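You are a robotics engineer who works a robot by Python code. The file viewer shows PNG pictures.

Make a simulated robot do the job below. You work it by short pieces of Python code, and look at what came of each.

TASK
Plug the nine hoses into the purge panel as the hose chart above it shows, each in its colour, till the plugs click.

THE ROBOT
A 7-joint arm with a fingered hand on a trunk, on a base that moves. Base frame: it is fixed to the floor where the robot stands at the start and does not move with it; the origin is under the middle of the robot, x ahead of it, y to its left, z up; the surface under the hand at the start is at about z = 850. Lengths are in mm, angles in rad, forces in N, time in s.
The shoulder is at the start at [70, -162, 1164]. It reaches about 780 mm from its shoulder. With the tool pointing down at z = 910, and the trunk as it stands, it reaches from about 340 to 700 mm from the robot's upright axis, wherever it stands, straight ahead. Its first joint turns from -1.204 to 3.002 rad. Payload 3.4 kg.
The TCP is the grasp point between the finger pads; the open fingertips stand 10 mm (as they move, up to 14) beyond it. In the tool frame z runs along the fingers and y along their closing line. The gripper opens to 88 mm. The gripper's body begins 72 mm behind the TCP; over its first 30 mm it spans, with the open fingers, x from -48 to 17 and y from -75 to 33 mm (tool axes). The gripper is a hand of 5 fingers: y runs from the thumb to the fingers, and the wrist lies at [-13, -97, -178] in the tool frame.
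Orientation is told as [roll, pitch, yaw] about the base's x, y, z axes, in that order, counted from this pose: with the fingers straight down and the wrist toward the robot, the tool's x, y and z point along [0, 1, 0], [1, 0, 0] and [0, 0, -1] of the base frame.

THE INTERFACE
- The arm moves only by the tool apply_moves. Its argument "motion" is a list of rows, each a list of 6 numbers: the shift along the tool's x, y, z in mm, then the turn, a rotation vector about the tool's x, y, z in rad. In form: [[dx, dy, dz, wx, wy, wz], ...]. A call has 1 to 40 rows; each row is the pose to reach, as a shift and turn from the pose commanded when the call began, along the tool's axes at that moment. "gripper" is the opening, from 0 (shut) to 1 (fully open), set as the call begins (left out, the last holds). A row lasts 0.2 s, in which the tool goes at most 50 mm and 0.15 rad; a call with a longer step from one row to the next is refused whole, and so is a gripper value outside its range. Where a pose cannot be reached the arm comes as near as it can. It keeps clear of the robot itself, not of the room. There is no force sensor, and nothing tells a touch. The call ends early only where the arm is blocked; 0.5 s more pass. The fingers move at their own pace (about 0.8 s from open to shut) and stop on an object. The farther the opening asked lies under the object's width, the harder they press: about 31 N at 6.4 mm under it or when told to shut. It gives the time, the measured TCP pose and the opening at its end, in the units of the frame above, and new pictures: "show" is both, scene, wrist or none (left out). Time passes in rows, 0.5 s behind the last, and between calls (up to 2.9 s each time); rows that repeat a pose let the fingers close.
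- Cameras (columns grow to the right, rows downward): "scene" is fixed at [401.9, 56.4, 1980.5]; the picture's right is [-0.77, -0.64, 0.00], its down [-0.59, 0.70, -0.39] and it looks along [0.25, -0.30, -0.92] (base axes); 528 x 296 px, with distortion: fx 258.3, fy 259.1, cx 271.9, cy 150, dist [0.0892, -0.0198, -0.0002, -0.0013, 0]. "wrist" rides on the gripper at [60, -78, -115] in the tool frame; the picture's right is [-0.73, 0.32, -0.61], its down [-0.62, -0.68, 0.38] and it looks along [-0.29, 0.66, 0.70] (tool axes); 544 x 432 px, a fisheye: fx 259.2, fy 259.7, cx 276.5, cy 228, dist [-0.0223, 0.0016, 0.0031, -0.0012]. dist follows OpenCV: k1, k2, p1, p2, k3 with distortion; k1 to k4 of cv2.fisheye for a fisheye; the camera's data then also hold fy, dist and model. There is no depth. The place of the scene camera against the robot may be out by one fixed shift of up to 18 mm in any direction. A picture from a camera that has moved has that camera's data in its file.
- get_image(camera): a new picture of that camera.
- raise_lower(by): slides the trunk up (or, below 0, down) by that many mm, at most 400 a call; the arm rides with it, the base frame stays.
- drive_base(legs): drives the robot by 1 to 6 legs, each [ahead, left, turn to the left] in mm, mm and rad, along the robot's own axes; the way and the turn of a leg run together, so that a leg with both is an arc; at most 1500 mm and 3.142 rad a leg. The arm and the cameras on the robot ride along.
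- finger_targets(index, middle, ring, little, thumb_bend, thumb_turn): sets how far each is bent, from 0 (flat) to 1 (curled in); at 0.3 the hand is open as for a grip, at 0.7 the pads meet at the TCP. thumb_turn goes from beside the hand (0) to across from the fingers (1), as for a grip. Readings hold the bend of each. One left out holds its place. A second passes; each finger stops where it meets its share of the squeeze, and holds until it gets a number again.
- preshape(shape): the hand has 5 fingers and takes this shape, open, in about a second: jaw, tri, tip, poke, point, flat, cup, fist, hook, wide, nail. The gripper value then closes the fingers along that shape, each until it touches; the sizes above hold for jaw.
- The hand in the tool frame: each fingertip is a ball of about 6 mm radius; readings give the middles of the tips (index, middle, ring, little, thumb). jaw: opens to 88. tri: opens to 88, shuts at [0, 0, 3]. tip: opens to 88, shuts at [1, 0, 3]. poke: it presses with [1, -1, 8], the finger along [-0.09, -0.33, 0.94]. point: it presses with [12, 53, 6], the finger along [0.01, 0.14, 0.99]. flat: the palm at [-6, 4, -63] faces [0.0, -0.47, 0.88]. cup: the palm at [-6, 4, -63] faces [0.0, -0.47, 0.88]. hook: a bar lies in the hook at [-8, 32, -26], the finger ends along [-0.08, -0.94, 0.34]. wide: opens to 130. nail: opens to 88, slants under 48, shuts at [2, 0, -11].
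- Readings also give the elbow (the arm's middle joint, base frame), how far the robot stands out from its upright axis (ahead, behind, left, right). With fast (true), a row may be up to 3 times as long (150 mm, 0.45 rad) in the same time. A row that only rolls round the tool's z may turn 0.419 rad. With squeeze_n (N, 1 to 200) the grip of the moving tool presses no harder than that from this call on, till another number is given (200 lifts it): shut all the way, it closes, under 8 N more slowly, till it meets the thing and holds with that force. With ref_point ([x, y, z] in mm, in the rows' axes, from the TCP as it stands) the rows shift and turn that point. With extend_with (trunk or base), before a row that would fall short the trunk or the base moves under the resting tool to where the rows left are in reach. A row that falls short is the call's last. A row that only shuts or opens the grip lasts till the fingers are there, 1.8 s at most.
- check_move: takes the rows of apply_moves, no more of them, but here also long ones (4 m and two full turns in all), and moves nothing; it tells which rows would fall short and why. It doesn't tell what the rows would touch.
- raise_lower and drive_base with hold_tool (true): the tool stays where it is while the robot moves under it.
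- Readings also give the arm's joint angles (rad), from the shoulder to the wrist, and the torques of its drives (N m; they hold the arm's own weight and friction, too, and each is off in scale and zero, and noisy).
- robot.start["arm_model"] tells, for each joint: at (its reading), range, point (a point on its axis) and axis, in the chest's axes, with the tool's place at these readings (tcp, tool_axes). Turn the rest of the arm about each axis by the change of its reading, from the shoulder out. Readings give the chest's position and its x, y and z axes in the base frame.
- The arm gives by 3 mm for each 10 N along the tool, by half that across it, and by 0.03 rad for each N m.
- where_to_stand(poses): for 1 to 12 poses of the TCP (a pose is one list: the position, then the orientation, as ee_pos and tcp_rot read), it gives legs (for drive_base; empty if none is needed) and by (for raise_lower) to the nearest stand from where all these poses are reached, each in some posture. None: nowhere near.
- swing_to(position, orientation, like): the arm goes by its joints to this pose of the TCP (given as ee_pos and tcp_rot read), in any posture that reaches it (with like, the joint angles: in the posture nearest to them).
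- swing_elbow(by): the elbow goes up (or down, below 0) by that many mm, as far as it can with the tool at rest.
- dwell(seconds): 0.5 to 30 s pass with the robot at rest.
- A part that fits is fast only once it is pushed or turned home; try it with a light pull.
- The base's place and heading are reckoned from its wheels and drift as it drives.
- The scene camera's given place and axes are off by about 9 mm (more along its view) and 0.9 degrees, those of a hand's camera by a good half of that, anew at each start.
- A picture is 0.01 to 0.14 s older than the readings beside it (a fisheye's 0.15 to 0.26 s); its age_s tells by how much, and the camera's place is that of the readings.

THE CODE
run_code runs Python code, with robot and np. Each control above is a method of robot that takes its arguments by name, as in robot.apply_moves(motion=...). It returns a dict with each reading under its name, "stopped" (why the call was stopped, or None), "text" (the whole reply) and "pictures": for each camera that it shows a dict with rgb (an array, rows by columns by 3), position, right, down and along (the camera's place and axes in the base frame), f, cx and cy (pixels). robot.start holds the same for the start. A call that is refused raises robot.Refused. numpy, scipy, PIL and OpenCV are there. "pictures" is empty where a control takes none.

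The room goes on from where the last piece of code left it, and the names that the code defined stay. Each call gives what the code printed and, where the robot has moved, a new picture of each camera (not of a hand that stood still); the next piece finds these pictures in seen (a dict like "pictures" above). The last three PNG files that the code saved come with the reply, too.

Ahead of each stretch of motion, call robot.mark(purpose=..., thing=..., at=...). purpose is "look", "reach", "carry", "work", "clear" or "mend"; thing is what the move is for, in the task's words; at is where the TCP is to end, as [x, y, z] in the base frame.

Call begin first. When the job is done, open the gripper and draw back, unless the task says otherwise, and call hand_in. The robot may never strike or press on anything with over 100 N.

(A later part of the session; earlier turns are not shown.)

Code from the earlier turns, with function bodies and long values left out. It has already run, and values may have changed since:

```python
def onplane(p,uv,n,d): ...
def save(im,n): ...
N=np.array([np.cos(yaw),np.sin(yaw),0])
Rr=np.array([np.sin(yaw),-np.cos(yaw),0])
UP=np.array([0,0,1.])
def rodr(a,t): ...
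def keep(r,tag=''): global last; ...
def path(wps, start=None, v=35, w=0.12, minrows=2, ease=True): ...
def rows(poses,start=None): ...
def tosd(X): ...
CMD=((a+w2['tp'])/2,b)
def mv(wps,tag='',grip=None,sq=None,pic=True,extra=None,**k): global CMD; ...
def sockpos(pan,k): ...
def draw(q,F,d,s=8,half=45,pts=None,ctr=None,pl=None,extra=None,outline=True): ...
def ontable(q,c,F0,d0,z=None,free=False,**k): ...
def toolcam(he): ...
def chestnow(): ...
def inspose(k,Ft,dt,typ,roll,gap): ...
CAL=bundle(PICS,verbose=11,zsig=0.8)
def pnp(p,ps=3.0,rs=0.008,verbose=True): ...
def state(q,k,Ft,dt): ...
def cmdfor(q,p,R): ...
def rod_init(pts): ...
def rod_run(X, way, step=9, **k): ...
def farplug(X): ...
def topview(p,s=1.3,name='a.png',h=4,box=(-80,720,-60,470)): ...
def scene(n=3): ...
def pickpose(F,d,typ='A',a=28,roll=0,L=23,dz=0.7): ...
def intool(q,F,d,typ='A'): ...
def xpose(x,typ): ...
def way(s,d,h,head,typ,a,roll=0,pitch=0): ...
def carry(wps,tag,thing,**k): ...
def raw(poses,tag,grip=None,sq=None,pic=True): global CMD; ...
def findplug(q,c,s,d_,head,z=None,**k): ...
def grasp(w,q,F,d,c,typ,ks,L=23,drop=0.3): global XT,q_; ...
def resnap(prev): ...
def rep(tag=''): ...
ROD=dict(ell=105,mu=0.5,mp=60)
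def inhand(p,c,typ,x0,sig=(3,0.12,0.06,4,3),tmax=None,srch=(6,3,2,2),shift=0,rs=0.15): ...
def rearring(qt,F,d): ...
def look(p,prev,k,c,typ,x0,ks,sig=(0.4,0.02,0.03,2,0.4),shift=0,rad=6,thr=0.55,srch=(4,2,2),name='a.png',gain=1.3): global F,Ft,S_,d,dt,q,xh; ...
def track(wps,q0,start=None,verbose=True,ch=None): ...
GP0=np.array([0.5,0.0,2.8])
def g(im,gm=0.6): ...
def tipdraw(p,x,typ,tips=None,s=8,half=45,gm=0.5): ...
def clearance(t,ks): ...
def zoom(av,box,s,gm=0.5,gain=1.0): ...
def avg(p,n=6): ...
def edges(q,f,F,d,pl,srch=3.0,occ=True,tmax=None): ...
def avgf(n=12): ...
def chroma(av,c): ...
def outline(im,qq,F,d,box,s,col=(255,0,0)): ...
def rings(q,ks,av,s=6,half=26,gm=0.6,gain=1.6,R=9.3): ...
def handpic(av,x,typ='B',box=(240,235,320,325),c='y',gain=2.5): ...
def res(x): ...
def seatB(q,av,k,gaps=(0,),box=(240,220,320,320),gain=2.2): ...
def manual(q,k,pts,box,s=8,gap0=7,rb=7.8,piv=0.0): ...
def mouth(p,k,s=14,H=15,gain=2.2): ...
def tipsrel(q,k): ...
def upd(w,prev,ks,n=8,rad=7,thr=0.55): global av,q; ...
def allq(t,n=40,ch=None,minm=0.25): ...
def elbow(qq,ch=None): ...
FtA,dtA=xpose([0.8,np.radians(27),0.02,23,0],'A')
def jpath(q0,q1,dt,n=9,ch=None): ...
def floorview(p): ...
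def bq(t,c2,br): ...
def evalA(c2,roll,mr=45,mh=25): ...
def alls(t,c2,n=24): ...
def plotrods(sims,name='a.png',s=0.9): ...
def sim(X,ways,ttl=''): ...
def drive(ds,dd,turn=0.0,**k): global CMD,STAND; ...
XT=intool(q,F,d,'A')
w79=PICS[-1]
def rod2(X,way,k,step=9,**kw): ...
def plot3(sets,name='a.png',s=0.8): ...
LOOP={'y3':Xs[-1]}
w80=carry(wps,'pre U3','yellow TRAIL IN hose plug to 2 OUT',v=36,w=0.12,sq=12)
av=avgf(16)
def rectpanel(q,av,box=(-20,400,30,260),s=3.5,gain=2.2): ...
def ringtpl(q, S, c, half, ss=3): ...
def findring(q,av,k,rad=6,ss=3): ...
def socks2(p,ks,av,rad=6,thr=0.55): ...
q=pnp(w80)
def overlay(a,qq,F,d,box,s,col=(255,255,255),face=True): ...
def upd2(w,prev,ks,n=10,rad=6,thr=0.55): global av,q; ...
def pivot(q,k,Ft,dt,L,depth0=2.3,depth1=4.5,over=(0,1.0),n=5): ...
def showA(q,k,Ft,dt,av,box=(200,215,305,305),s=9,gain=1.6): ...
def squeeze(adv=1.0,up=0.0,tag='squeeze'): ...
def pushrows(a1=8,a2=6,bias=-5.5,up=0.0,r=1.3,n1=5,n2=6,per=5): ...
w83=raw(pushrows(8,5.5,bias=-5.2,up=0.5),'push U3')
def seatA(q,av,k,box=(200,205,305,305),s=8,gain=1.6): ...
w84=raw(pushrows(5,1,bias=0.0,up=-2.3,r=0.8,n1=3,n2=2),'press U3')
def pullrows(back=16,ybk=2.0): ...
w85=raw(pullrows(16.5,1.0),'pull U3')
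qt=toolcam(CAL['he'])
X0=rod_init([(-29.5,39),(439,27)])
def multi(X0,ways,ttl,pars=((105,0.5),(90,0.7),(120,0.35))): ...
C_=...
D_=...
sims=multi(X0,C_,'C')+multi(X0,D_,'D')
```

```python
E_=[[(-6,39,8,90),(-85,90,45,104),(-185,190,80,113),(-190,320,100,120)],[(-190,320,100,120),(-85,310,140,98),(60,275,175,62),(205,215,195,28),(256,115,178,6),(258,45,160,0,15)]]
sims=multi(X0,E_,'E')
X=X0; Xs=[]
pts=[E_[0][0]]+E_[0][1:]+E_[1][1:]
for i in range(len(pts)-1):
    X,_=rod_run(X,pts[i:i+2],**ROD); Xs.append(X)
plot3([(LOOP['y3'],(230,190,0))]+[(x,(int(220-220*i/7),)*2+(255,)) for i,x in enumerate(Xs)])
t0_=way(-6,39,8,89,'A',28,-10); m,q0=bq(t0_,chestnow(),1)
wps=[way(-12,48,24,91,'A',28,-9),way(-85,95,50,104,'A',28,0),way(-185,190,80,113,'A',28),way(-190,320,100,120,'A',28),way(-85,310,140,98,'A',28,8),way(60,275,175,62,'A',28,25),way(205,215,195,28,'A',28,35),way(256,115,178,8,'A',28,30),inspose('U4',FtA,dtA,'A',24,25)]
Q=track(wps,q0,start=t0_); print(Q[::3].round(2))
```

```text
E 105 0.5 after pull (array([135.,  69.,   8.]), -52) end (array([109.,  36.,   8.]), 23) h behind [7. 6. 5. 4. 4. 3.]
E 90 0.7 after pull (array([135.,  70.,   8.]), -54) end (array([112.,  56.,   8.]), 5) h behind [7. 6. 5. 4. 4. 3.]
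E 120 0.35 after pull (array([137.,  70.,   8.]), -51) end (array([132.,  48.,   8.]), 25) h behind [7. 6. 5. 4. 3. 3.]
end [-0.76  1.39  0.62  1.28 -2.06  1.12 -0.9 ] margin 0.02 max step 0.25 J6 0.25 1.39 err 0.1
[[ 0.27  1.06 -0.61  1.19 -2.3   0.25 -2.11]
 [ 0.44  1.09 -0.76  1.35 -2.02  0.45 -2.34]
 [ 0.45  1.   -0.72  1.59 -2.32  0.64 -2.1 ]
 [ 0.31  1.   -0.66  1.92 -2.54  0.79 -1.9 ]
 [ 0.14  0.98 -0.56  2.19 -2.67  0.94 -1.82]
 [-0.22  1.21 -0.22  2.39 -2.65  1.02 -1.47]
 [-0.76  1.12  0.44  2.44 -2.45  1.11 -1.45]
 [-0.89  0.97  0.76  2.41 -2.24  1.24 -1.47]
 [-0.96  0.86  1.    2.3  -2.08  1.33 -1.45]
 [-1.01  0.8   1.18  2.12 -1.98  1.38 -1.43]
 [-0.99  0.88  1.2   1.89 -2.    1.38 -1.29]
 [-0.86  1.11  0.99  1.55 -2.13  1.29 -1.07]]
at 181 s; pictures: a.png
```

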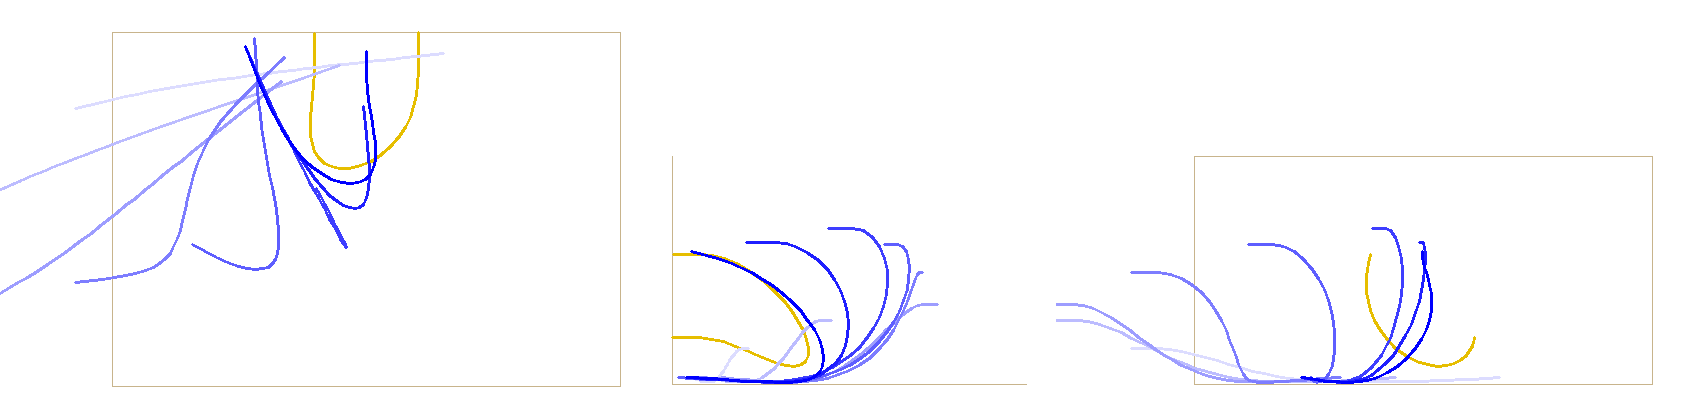

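```python
def trial(P,rolls,ttl):
    sims=multi(X0,[P[:4],P[3:]+[(258,45,160,0,15)]],ttl)
    wps=[way(-12,48,24,91,'A',28,-9)]+[way(*p[:4],'A',28,r_) for p,r_ in zip(P[1:],rolls)]+[inspose('U4',FtA,dtA,'A',24,25)]
    Q=track(wps,q0,start=t0_); print(Q[::4].round(2)); return sims,wps
s1,wp1=trial([(-6,39,8,90),(-85,90,45,104),(-180,200,70,113),(-175,345,80,120),(-40,385,90,100),(110,375,115,72),(245,300,160,38),(260,130,180,8)],[0,0,0,10,25,38,32],'F')
s2,wp2=trial([(-6,39,8,90),(-85,90,45,104),(-180,200,70,113),(-175,345,80,120),(-40,385,90,105),(130,385,115,80),(300,330,170,45),(275,140,185,10)],[0,0,0,10,25,38,32],'G')
plotrods(s1+s2,s=0.7)
```

```text
F 105 0.5 after pull (array([138.,  70.,   8.]), -48) end (array([122.,  99.,   8.]), 32) h behind [7. 6. 5. 4. 3. 3.]
F 90 0.7 after pull (array([138.,  71.,   8.]), -51) end (array([118.,  81.,   8.]), 17) h behind [7. 6. 5. 4. 4. 3.]
F 120 0.35 after pull (array([140.,  71.,   8.]), -46) end (array([136., 116.,   8.]), 43) h behind [7. 6. 5. 4. 3. 3.]
end [-0.76  1.39  0.62  1.28 -2.06  1.12 -0.9 ] margin 0.0 max step 0.22 J6 0.24 1.36 err 0.2
[[ 0.28  1.06 -0.62  1.18 -2.29  0.24 -2.12]
 [ 0.44  1.05 -0.75  1.41 -2.13  0.49 -2.26]
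 [ 0.34  0.99 -0.67  1.78 -2.47  0.7  -1.98]
 [-0.    0.92 -0.5   2.2  -2.75  0.91 -1.86]
 [-0.59  0.87  0.01  2.45 -2.77  1.01 -1.79]
 [-1.01  0.56  0.6   2.5  -2.42  1.05 -1.98]
 [-1.06  0.41  1.    2.35 -2.04  1.22 -2.03]
 [-1.08  0.49  1.25  2.05 -1.82  1.33 -1.91]
 [-1.02  0.74  1.24  1.88 -1.95  1.35 -1.47]
 [-0.86  1.11  0.99  1.54 -2.13  1.3  -1.07]]
G 105 0.5 after pull (array([138.,  70.,   8.]), -48) end (array([151., 157.,   8.]), 49) h behind [7. 6. 5. 4. 3. 3.]
G 90 0.7 after pull (array([138.,  71.,   8.]), -51) end (array([144., 130.,   8.]), 32) h behind [7. 6. 5. 4. 4. 3.]
G 120 0.35 after pull (array([140.,  71.,   8.]), -46) end (array([189., 153.,   8.]), 48) h behind [7. 5. 4. 3. 3. 3.]
end [-0.77  1.39  0.62  1.28 -2.06  1.12 -0.9 ] margin 0.0 max step 0.23 J6 0.25 1.4 err 0.0
[[ 0.28  1.06 -0.62  1.18 -2.29  0.25 -2.12]
 [ 0.44  1.05 -0.75  1.42 -2.13  0.5  -2.26]
 [ 0.33  0.99 -0.67  1.79 -2.48  0.71 -1.97]
 [-0.01  0.92 -0.49  2.21 -2.75  0.91 -1.87]
 [-0.63  0.91  0.04  2.44 -2.71  0.96 -1.83]
 [-1.06  0.57  0.67  2.46 -2.27  1.01 -2.15]
 [-1.09  0.38  1.09  2.26 -1.88  1.24 -2.31]
 [-1.15  0.46  1.36  1.89 -1.66  1.38 -2.25]
 [-1.08  0.66  1.35  1.79 -1.82  1.37 -1.77]
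 [-0.91  1.01  1.12  1.6  -2.09  1.33 -1.2 ]]
at 181 s; pictures: a.png
```

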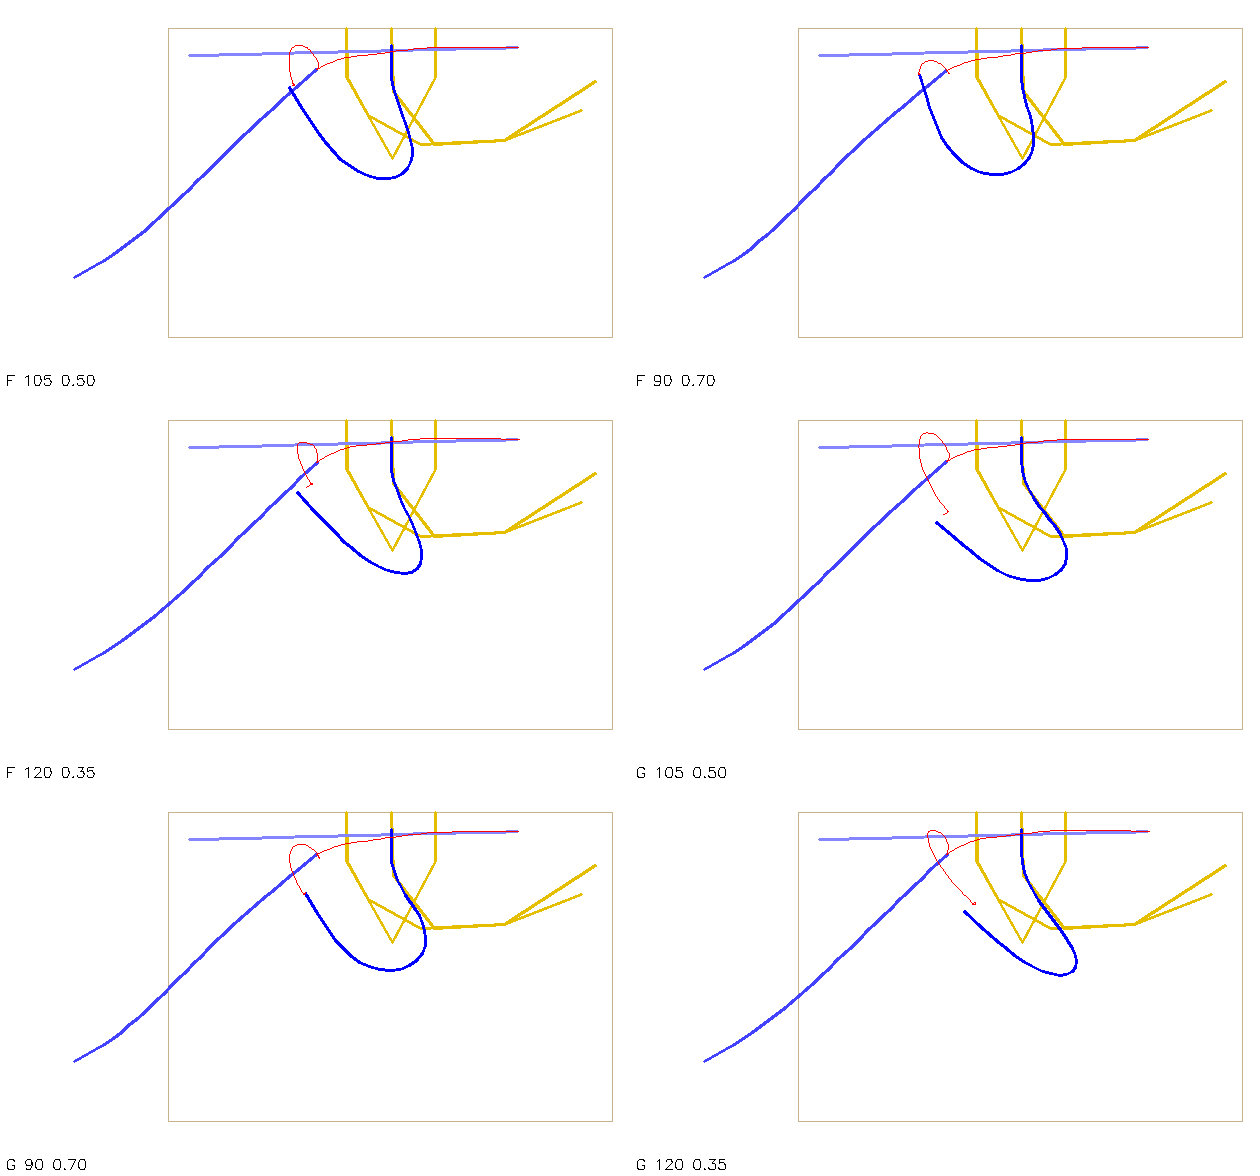

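```python
s1,wp1=trial([(-6,39,8,90),(-85,90,42,104),(-180,200,60,113),(-175,335,65,120),(-40,372,70,104),(110,362,100,80),(240,290,155,48),(260,130,182,15)],[0,0,4,14,28,44,36],'H')
Q=track(wp1,q0,start=t0_,verbose=False); EL=np.array([elbow(a) for a in Q]); print(EL[::4].tolist())
c0,R0=CMD
RET=[(c0+UP*24-N*22+Rr*6,rodr(N,0.08)@R0),way(150,130,215,25,'A',28,30),way(40,125,130,70,'A',28,5),way(-4,58,50,89,'A',28,-10)]
Q=track(RET+[t0_],last['joint angles']); print(Q[::3].round(2))
r=robot.check_move(motion=rows(RET+[t0_]+wp1,CMD)); print(r['text'])
```

```text
H 105 0.5 after pull (array([147.,  63.,   8.]), -50) end (array([135.,  67.,   8.]), 31) h behind [7. 6. 5. 4. 3. 3.]
H 90 0.7 after pull (array([148.,  65.,   8.]), -54) end (array([128.,  60.,   8.]), 14) h behind [7. 6. 5. 4. 4. 3.]
H 120 0.35 after pull (array([148.,  63.,   8.]), -48) end (array([164.,  75.,   8.]), 34) h behind [7. 6. 5. 4. 3. 3.]
end [-0.77  1.39  0.63  1.28 -2.06  1.12 -0.9 ] margin 0.03 max step 0.24 J6 0.24 1.38 err 0.0
[[ 0.28  1.06 -0.62  1.18 -2.29  0.24 -2.12]
 [ 0.44  1.04 -0.75  1.4  -2.14  0.49 -2.26]
 [ 0.32  0.97 -0.67  1.77 -2.49  0.7  -1.98]
 [ 0.05  0.95 -0.55  2.14 -2.65  0.89 -1.88]
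 [-0.67  1.02  0.03  2.35 -2.64  0.88 -1.74]
 [-1.05  0.65  0.68  2.34 -2.16  1.01 -2.1 ]
 [-1.06  0.54  1.06  2.11 -1.81  1.26 -2.18]
 [-1.08  0.7   1.23  1.79 -1.64  1.38 -1.99]
 [-0.98  0.91  1.19  1.65 -1.85  1.33 -1.53]
 [-0.81  1.24  0.85  1.38 -2.08  1.21 -1.05]]
[[202.0, 367.0, 286.0], [181.0, 352.0, 291.0], [181.0, 369.0, 266.0], [210.0, 405.0, 249.0], [298.0, 475.0, 295.0], [328.0, 602.0, 303.0], [325.0, 633.0, 304.0], [338.0, 589.0, 327.0], [333.0, 520.0, 335.0], [304.0, 427.0, 370.0]]
end [ 0.26  0.97 -0.53  1.05 -2.34  0.21 -2.17] margin 0.03 max step 0.19 J6 0.21 1.39 err 0.1
[[-0.73  1.41  0.63  1.43 -2.05  1.17 -0.79]
 [-0.85  1.17  0.98  1.8  -2.08  1.39 -1.04]
 [-0.86  1.17  0.95  1.89 -2.11  1.3  -1.21]
 [-0.8   1.19  0.76  1.92 -2.25  1.13 -1.32]
 [-0.69  1.26  0.45  1.89 -2.41  0.91 -1.38]
 [-0.26  1.18 -0.01  1.72 -2.59  0.7  -1.59]
 [ 0.13  1.   -0.34  1.25 -2.47  0.33 -2.07]]
every row is in reach
fingertips at the last pose, as now bent (base frame): [[747.0, -173.0, 1009.0], [719.0, -185.0, 1053.0], [703.0, -186.0, 1053.0], [693.0, -186.0, 1052.0], [746.0, -160.0, 1019.0]]
at 181 s; pictures: scene, wrist
```

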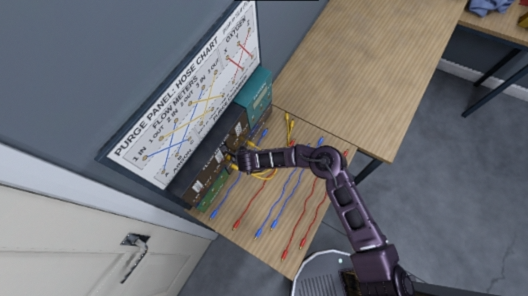

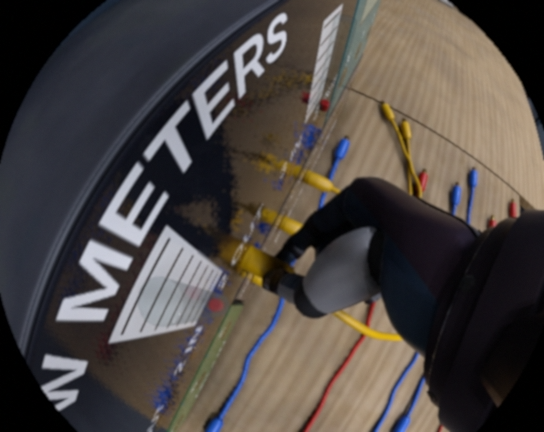

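```python
def leave(wps,tag,thing,nxt,grip=0.26,unload=4.0,v=36,w=0.12):
    c0,R0=CMD[0].copy(),CMD[1].copy(); s=(c0+N*unload,R0)
    ps=[s,s,s]+path(wps,start=s,v=v,w=w)
    r=robot.check_move(motion=rows(ps,CMD))
    if 'every row' not in r['text']: print(r['text']); return None
    robot.mark(purpose='clear',thing=thing,at=[float(a) for a in wps[0][0]])
    robot.mark(purpose='reach',thing=nxt,at=[float(a) for a in wps[-1][0]])
    w_=raw(ps,tag,grip=grip); print('q',last['joint angles']); return w_
c0,R0=CMD
RET=[(c0+UP*26-N*16+Rr*8,rodr(N,0.08)@R0),way(160,115,222,25,'A',28,32),way(50,125,140,68,'A',28,8),way(-4,58,50,89,'A',28,-10)]
robot.mark(purpose='clear',thing='yellow plug in 2 OUT',at=[float(a) for a in RET[0][0]])
s=(c0+N*4,R0); raw([s,s],'open U3',grip=0.25,pic=False)
w86=carry(RET,'pre b1L','left plug of the blue hose by the panel',purpose='reach',v=38,w=0.13)
upd2(w86,w79,['L0','L1','L2','U0','U1','U2'],rad=8,n=6); print(last['fingertips'][0],last['fingertips'][4])
F,d,E=findplug(q,'b',-29.5,39,89,srch=(6,3,2,2)); save(draw(q,F,d,s=5,half=60,pts=E[:,:2]),'a.png')
```

```text
open U3 rows 2 stopped None err s,d,h [-0.1  0.9 -1. ] None gap 24.7 t 181.9
pre b1L rows 16 stopped None err [ 0.5 -0.1  0.7] [-0.2 -0.6  0.7] [ 0.001 -0.001  0.002] gap 22.9 q [0.122, 1.105, -0.436, 1.339, -2.594, 0.33, -1.813] t 185.6
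L0 0.67 [-3.3 -1. ]; L1 0.2 [-6.9 -4. ]; L2 0 None; U0 0.88 [-3.8  0.1]; U1 0.87 [-3.3 -0.7]; U2 0.88 [-2.4 -1. ]; 
pnp 4 rms 0.23 [-1.3 -1.3 -0.2] [-1.1  7.2 -4.5] sg [0.35 0.29 0.35]
[0.4, 16.7, 3.2] [-0.3, -18.2, 1.7]
plug face [-28.5  38.5   7.4] head 87.9 rb 7.62 72 0.02 [0.13 0.14 0.01]
at 186 s; pictures: scene, wrist, a.png
```

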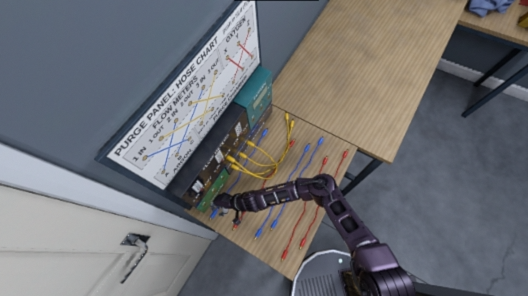

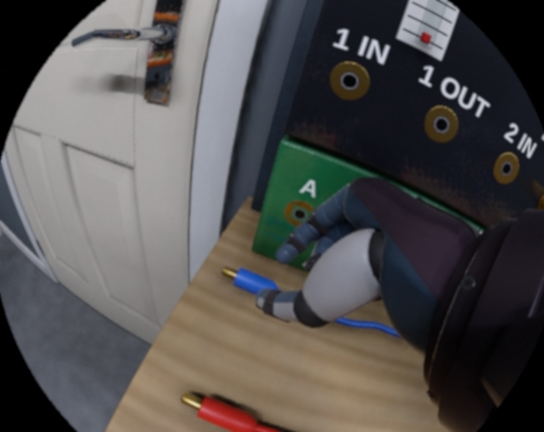

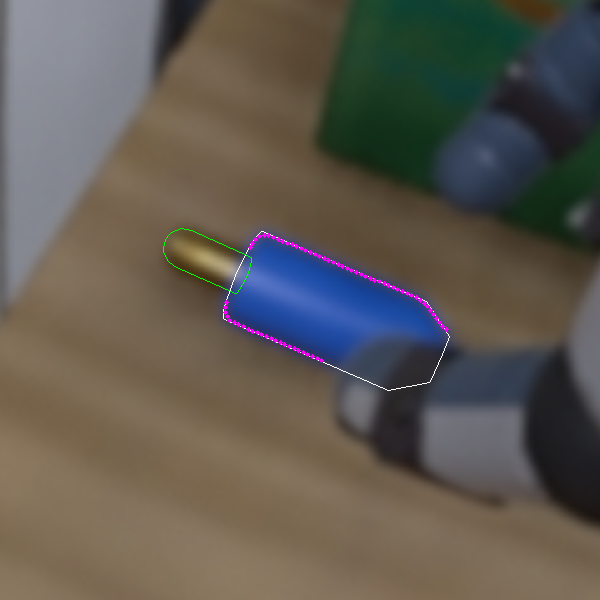

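```python
del w86['obs']['L0']; q=pnp(w86); q['tips']=np.array(last['fingertips']); F,d,E=findplug(q,'b',-29,39,88.5,srch=(4,2,2))
def descend2(q,F,d,c,typ,thing,ks,a=28,roll=0,L=23,dz=-1.2,via=None,finder=1):
    global XT,q_
    p,R=pickpose(F,d,typ,a,roll,L,dz); t=cmdfor(q,p,R)
    robot.mark(purpose='reach',thing=thing,at=[float(v) for v in t[0]])
    w=mv([(t[0]+UP*13,t[1]),t] if via is None else via+[t],'down',v=16,w=0.1)
    q2=(upd if finder==1 else upd2)(w,q,ks,n=6,rad=6)
    F2,d2,pl,E,e,sg=ontable(q2,c,F,d,z=F[2]); print('plug',tosd(F2).round(1),round(pl['rb'],2),len(E),round(e,2),'pinch',tosd(q2['tp']+q2['tR']@GP0).round(1),last['fingertips'][0],last['fingertips'][4]); XT=intool(q2,F2,d2,typ)
    save(draw(q2,F2,d2,s=5,half=60,pts=E[:,:2]),'a.png'); return w,q2,F2,d2
w87,q,F,d=descend2(q,F,d,'b','A','left plug of the blue hose by the panel',['U0','U1','U2'],roll=-8,dz=-1.0,finder=2)
```

```text
pnp 3 rms 0.02 [-0.8 -0.8 -0.4] [ 3.8  0.1 -3.3] sg [1.02 0.41 0.47]
plug face [-29.2  37.6   7.4] head 87.8 rb 7.63 72 0.02 [0.13 0.14 0.01]
down rows 5 stopped None err [0.3 0.1 4.3] [-0.1 -1.4  3.7] [ 0.007 -0.001  0.005] gap 22.2 q [0.384, 1.023, -0.745, 1.033, -2.33, 0.192, -2.019] t 187.1
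U0 0.75 [ 3.5 -0.6]; U1 0.89 [3.1 0.1]; U2 0 None; 
pnp 2 rms 0.02 [-0.7  0.6 -1.4] [3.7 0.4 0.6] sg [1.22 0.71 0.35]
plug [-29.5  39.4   7.4] 7.57 95 0.09 pinch [-7.  38.2  8.7] [0.4, 16.7, 3.2] [2.1, -17.1, 2.3]
in tool y -1.2 tilt 27.9 yaw -2.1 len 22.4 drop 1.1
at 187 s; pictures: scene, wrist, a.png
```

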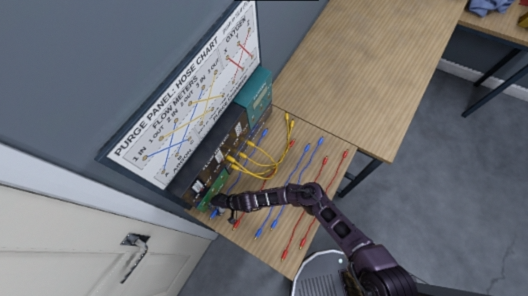

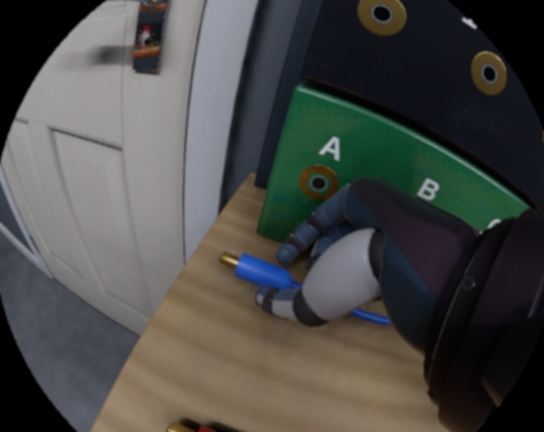

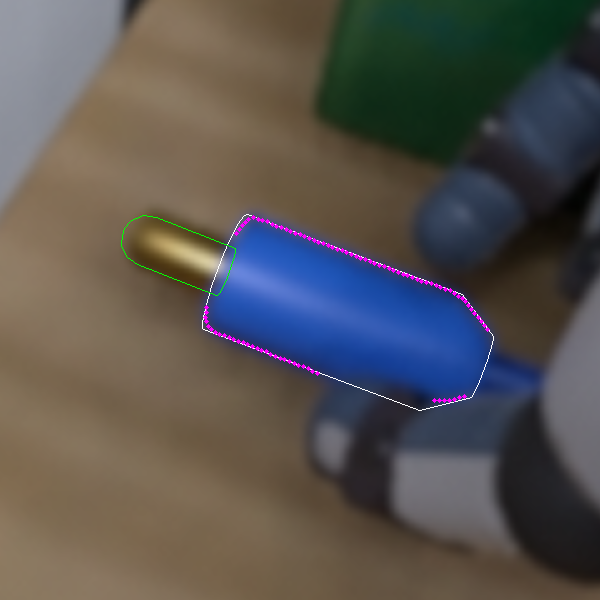

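```python
def close2(prev,F,d,c,typ,ks,shift=np.zeros(3),finder=1,sq=6):
    global XT
    t=(CMD[0]+shift,CMD[1]); w=raw([t,t],'close',grip=0,sq=sq)
    q2=(upd if finder==1 else upd2)(w,prev,ks,n=6,rad=6); ft=last['fingertips']
    F2,d2,pl,E,e,sg=ontable(q2,c,F,d,z=F[2],srch=(4,2,2)); print('plug',tosd(F2).round(1),round(pl['rb'],2),len(E),round(e,2),'pinch',tosd(q2['tp']+q2['tR']@GP0).round(1),ft[0],ft[4]); XT=intool(q2,F2,d2,typ)
    ym=(ft[0][1]+ft[4][1])/2; x0=XT.copy(); x0[0]=ym
    xh,Ft,dt,E,e,sg,qt=inhand(w,c,typ,x0,sig=(0.6,0.02,0.06,2,1.5),srch=(3,2,2))
    save(draw(qt,Ft,dt,s=6,half=50,pts=E[:,:2]),'a.png'); return w
w88=close2(w87,F,d,'b','A',['U0','U1','L0'],finder=2)
```

```text
close rows 2 stopped None err s,d,h [-0.   1.1  4.1] [0.7 0.7 3.2] gap 9.3 t 188.8
U0 0.76 [-0.4 -0. ]; U1 0.89 [-0.   0.1]; L0 0.72 [-1.5  0.7]; 
pnp 3 rms 0.15 [ 0.8  0.  -1.5] [ 1.  -5.1  0.1] sg [0.56 0.27 0.33]
plug [-29.   37.    7.4] 7.62 63 0.02 pinch [-6.7 37.4  8.1] [1.9, 10.8, 4.3] [2.1, -11.7, 2.7]
in tool y -0.3 tilt 28.0 yaw -0.3 len 22.4 drop 0.7
inhand y -0.5 tilt 28.3 yaw -0.1 len 22.3 drop 0.4 rb 7.63 67 0.03 [0.5 1.1 0.8 0.1 0.7]
at 189 s; pictures: scene, wrist, a.png
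```

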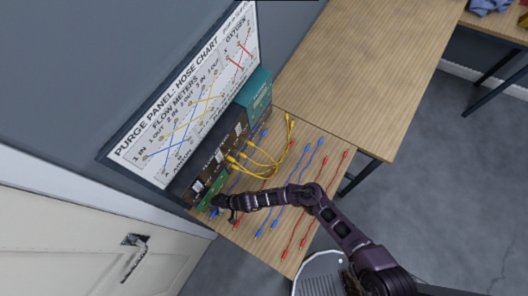

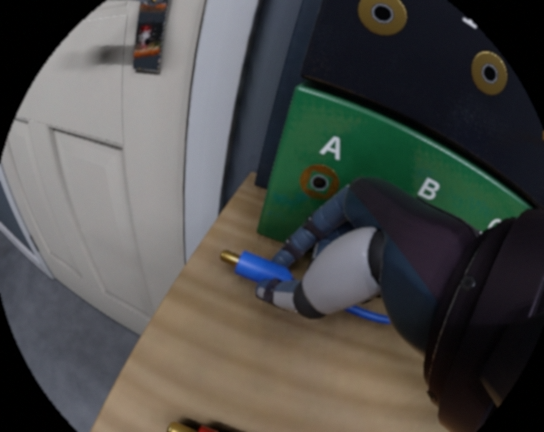

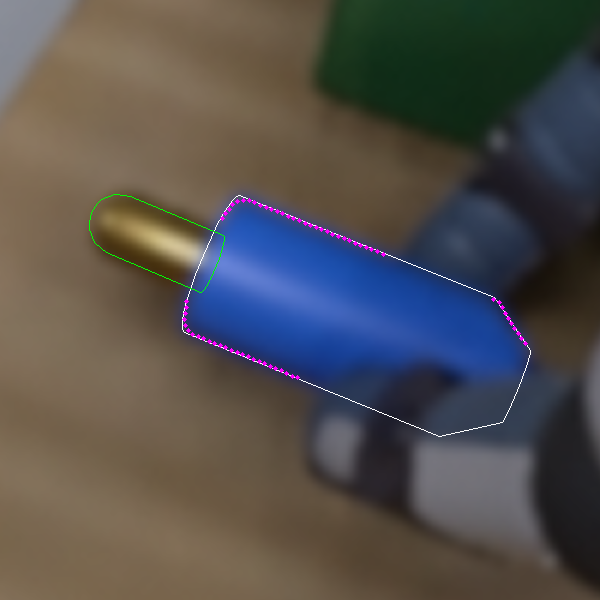

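```python
wps=[way(-13,48,24,90,'A',28,-7),way(-85,90,42,103,'A',28,0),way(-185,200,65,113,'A',28,0),way(-185,345,75,120,'A',28,3)]
Q=track(wps,last['joint angles'])
w89=carry(wps,'pull b1','blue hose: draw it out from under the yellow plugs',v=36,w=0.12,sq=10)
print(last['fingertips'][0],last['fingertips'][4]); avg(w89,4)
x0=XT.copy(); x0[0]=(last['fingertips'][4][1]+last['fingertips'][0][1])/2
xh,Ft,dt,E,e,sg,qt=inhand(w89,'b','A',x0,sig=(0.6,0.15,0.08,2,1.5),srch=(6,3,2,2))
save(draw(qt,Ft,dt,s=6,half=50,pts=E[:,:2]),'a.png'); save(topview(scene(),1.3,box=(-260,620,-40,470)),'b.png')
```

```text
end [ 0.15  0.99 -0.68  2.17 -2.71  0.9  -1.76] margin 0.16 max step 0.17 J6 0.23 0.9 err 0.0
pull b1 rows 13 stopped None err [-0.3 -1.1 -1.2] [-1.3 -2.8 -2.3] [-0.001 -0.001 -0.002] gap 9.3 q [0.279, 1.066, -0.859, 2.18, -2.759, 0.859, -1.623] t 192.6
[0.0, 11.2, 3.4] [2.1, -11.7, 2.7]
inhand y -0.2 tilt 23.8 yaw 1.5 len 22.7 drop 1.0 rb 8.04 68 0.14 [0.4 2.6 1.7 0.1 0.7]
at 193 s; pictures: scene, wrist, a.png, b.png
```

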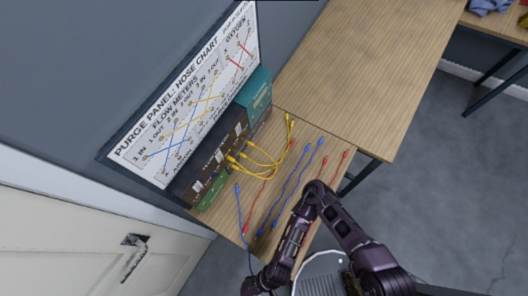

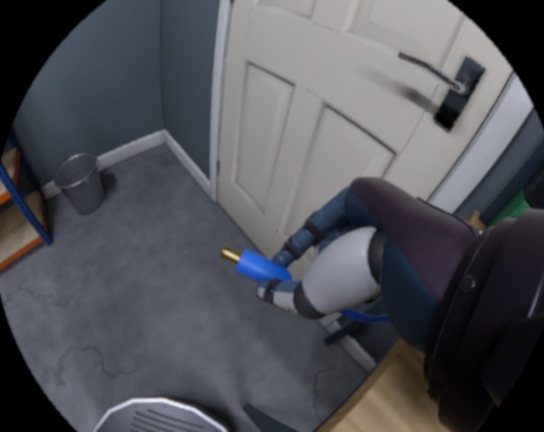

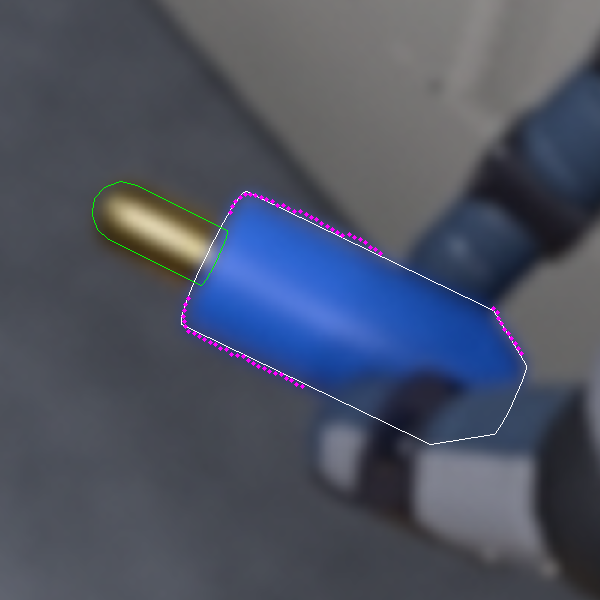

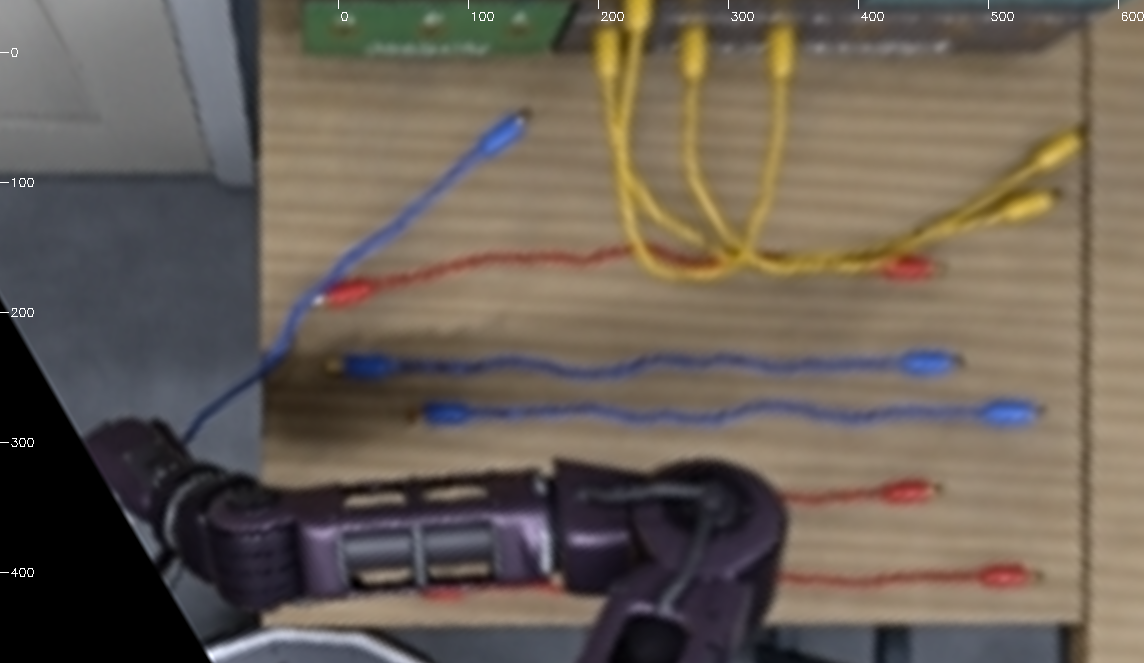

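```python
def preup(k,typ,roll,gap=25,off=(-6,-9),a=28,L=22.5,yawfix=0):
    Ft_,dt_=xpose([0,np.radians(a),0,L,0.3],typ); p,R=inspose(k,Ft_,dt_,typ,roll,gap)
    if yawfix:
        P=p+R@GP0; uax=R@np.array([np.sin(np.radians(a))*(1 if typ=='A' else -1),0,-np.cos(np.radians(a))]); R=rodr(uax,np.radians(yawfix))@R; p=P-R@GP0
    return p+Rr*off[0]+UP*off[1],R
for hh in (115,100):
    wps=[way(-140,365,hh-10,115,'A',28,6),way(-35,378,hh,101,'A',28,15),way(110,368,hh+18,77,'A',28,28),way(243,295,168,45,'A',28,43),way(258,130,182,15,'A',28,35),preup('U4','A',24,off=(-8,-7),yawfix=2)]
    Q=track(wps,last['joint angles']); ps=path(wps,start=CMD,v=38,w=0.13); print(len(ps),robot.check_move(motion=rows(ps,CMD))['text'][:300])
```

```text
end [-1.08  2.33 -0.78  1.28 -2.22 -0.28  0.74] margin 0.0 max step 1.31 J6 -0.58 0.93 err 3.3
22 every row is in reach
fingertips at the last pose, as now bent (base frame): [[747.0, -166.0, 1001.0], [718.0, -178.0, 1045.0], [702.0, -178.0, 1044.0], [691.0, -179.0, 1043.0], [744.0, -146.0, 1012.0]]
end [-0.76  1.41  0.57  1.28 -2.06  1.07 -0.86] margin 0.0 max step 0.54 J6 0.82 1.4 err 0.1
21 every row is in reach
fingertips at the last pose, as now bent (base frame): [[747.0, -166.0, 1001.0], [718.0, -178.0, 1045.0], [702.0, -178.0, 1044.0], [691.0, -179.0, 1043.0], [744.0, -146.0, 1012.0]]
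at 193 s; pictures: scene, wrist
```

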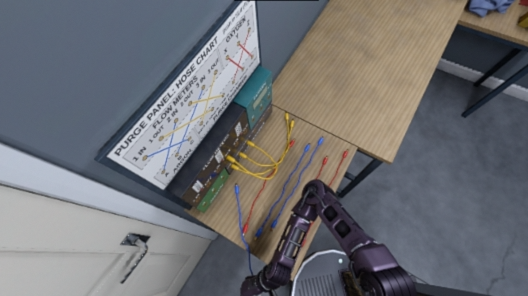

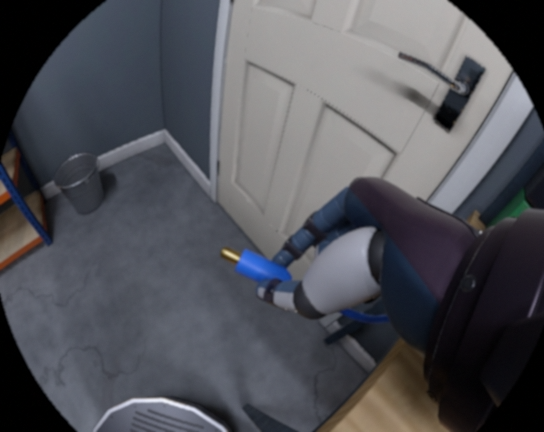

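```python
hh=98
wps=[way(-140,362,hh-10,115,'A',28,6),way(-35,375,hh,101,'A',28,15),way(110,366,hh+18,77,'A',28,28),way(243,295,166,45,'A',28,43),way(258,130,182,15,'A',28,35),preup('U4','A',24,off=(-8,-7),yawfix=2)]
w90=carry(wps,'pre U4','blue hose plug to 3 IN',v=38,w=0.13,sq=12)
FREE=last; print(last['fingertips'][0],last['fingertips'][4])
w90['dp']=w80['dp'].copy(); upd2(w90,w90,['U2','U4','U5','U6','L2','L1'],rad=9,thr=0.5)
x0=XT.copy(); x0[0]=(last['fingertips'][4][1]+last['fingertips'][0][1])/2; x0[1]=np.radians(10); x0[2]=0.06
xh,Ft,dt,E,e,sg,qt=inhand(w90,'b','A',x0,sig=(0.6,0.25,0.08,2,1.0),srch=(8,5,3,2,2)); F,d,S_=state(q,'U4',Ft,dt)
showA(q,'U4',Ft,dt,av,box=(185,210,305,305),s=8); save(topview(scene(),1.3,box=(-100,620,-40,470)),'b.png')
```

```text
pre U4 rows 21 stopped None err [0.6 1.2 0.3] [-1.1 -0.4 -0.8] [-0.002  0.003 -0.001] gap 10.2 q [-0.82, 1.422, 0.607, 1.292, -2.049, 1.068, -0.838] t 198.3
[1.5, 9.5, 3.4] [2.6, -10.9, 2.0]
U2 0.85 [-0.3  1.9]; U4 0.83 [-0.9  0.5]; U5 0.87 [-1.   0.1]; U6 0.46 [-1.4  0. ]; L2 0.43 [-0.2  1.5]; L1 0.46 [-0.1  1.7]; 
pnp 3 rms 0.02 [ 2.6 -3.6  0.9] [ 3.2  0.3 -7.5] sg [0.13 0.16 0.45]
inhand y -1.2 tilt -12.6 yaw 1.1 len 22.4 drop 1.7 rb 7.64 66 0.16 [0.5 1.6 1.4 0.5 0.7]
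U4 tip (right,out,up) [ 3.9 17.5 14.6] face [ 0.2 28.1  6.3] dir deg right,up [15.1 34.1]
at 198 s; pictures: scene, wrist, a.png, b.png
```

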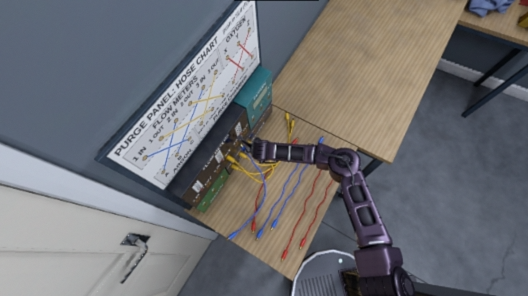

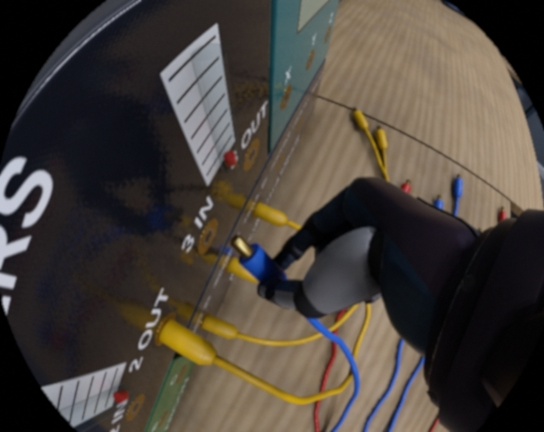

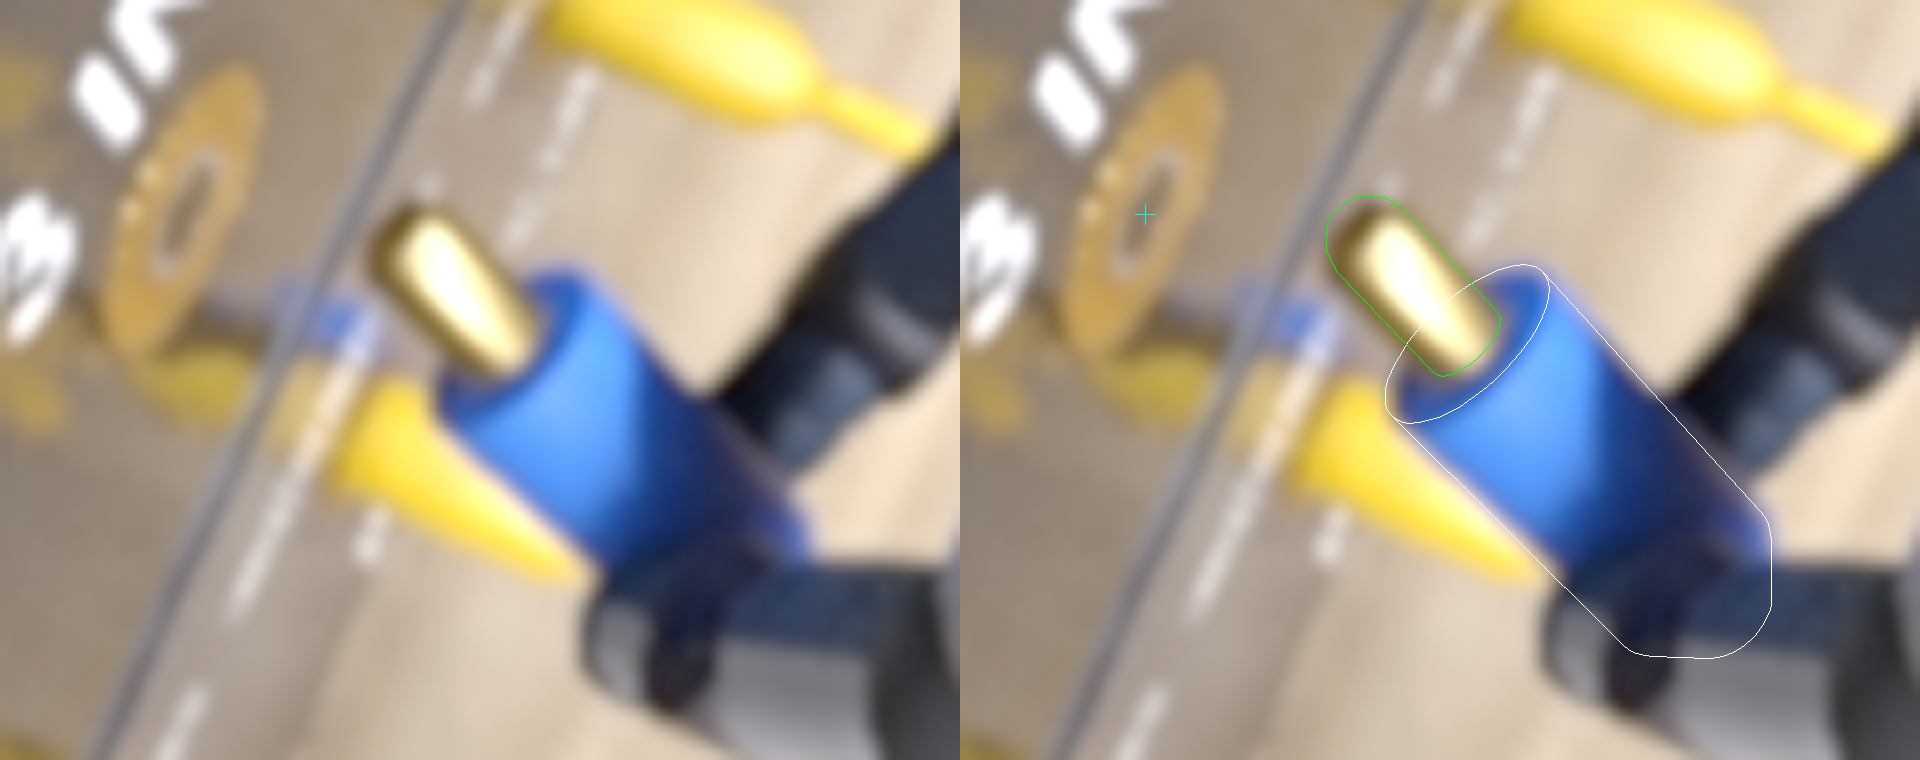

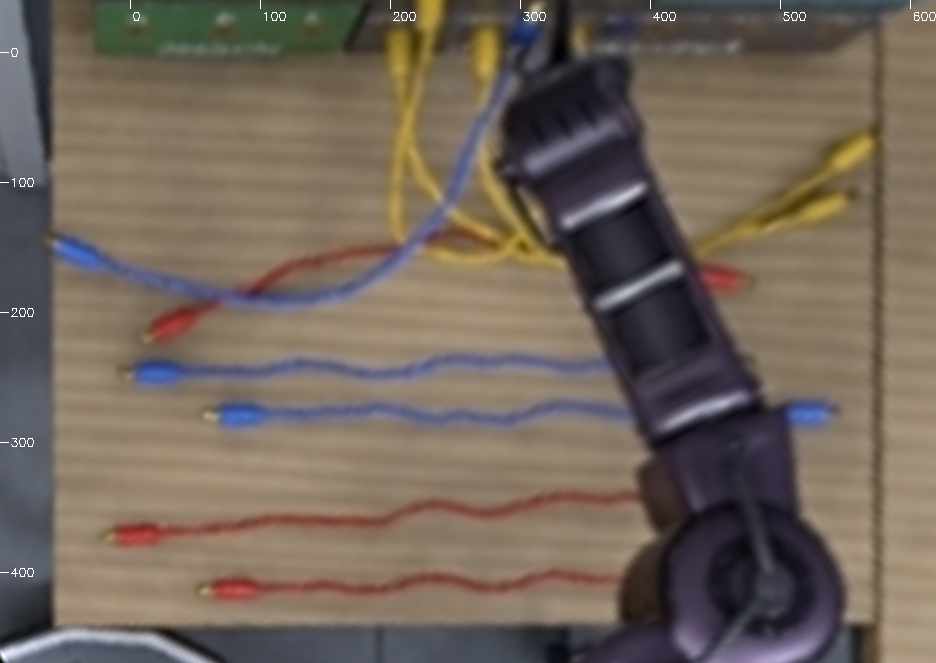

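```python
def tomouth(q,k,Ft,dt,back=4.5):
    S_=sockpos(CAL['pan'],k); d=q['tR']@dt; p=S_-d*back-q['tR']@(Ft+dt*13.7); return cmdfor(q,p,q['tR'])
t=tomouth(q,'U4',Ft,dt); print((tosd(t[0])-tosd(CMD[0])).round(1))
robot.mark(purpose='work',thing='plug blue hose into 3 IN',at=[float(v) for v in t[0]+N*14+UP*22])
w91=mv([t],'near U4',v=9,w=0.04,minrows=3); FREE=last; print(last['fingertips'][0],last['fingertips'][4])
upd2(w91,w90,['U2','U4','U5','U6'],rad=7,thr=0.5)
x0=xh[:5].copy(); x0[0]=(last['fingertips'][4][1]+last['fingertips'][0][1])/2
xh,Ft,dt,E,e,sg,qt=inhand(w91,'b','A',x0,sig=(0.6,0.1,0.05,1,0.8),srch=(4,3,2,2)); F,d,S_=state(q,'U4',Ft,dt)
showA(q,'U4',Ft,dt,av,box=(195,210,305,305),s=8)
```

```text
[ -5.  -14.3 -17.1]
near U4 rows 5 stopped None err [-0.3 -0.1 -1.7] [-0.6 -0.5 -2.9] [-0.003  0.004 -0.001] gap 10.2 q [-0.874, 1.581, 0.393, 1.187, -1.861, 0.862, -0.778] t 199.8
[1.5, 9.5, 3.4] [2.6, -10.9, 2.0]
U2 0 None; U4 0.65 [ 0.2 -1.4]; U5 0.66 [-0.  -0.1]; U6 0.44 [-0.5  0.3]; 
pnp 2 rms 0.02 [ 1.9 -2.8  2.1] [ 0.7 -0.2 -4.5] sg [0.34 0.28 0.88]
inhand y -1.1 tilt -10.2 yaw 0.5 len 22.3 drop 2.0 rb 7.65 67 0.08 [0.4 1.4 1.3 0.4 0.5]
U4 tip (right,out,up) [-2.5  2.7 -4.7] face [ -5.9  13.7 -12.7] dir deg right,up [13.6 32.7]
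at 200 s; pictures: scene, wrist, a.png
```

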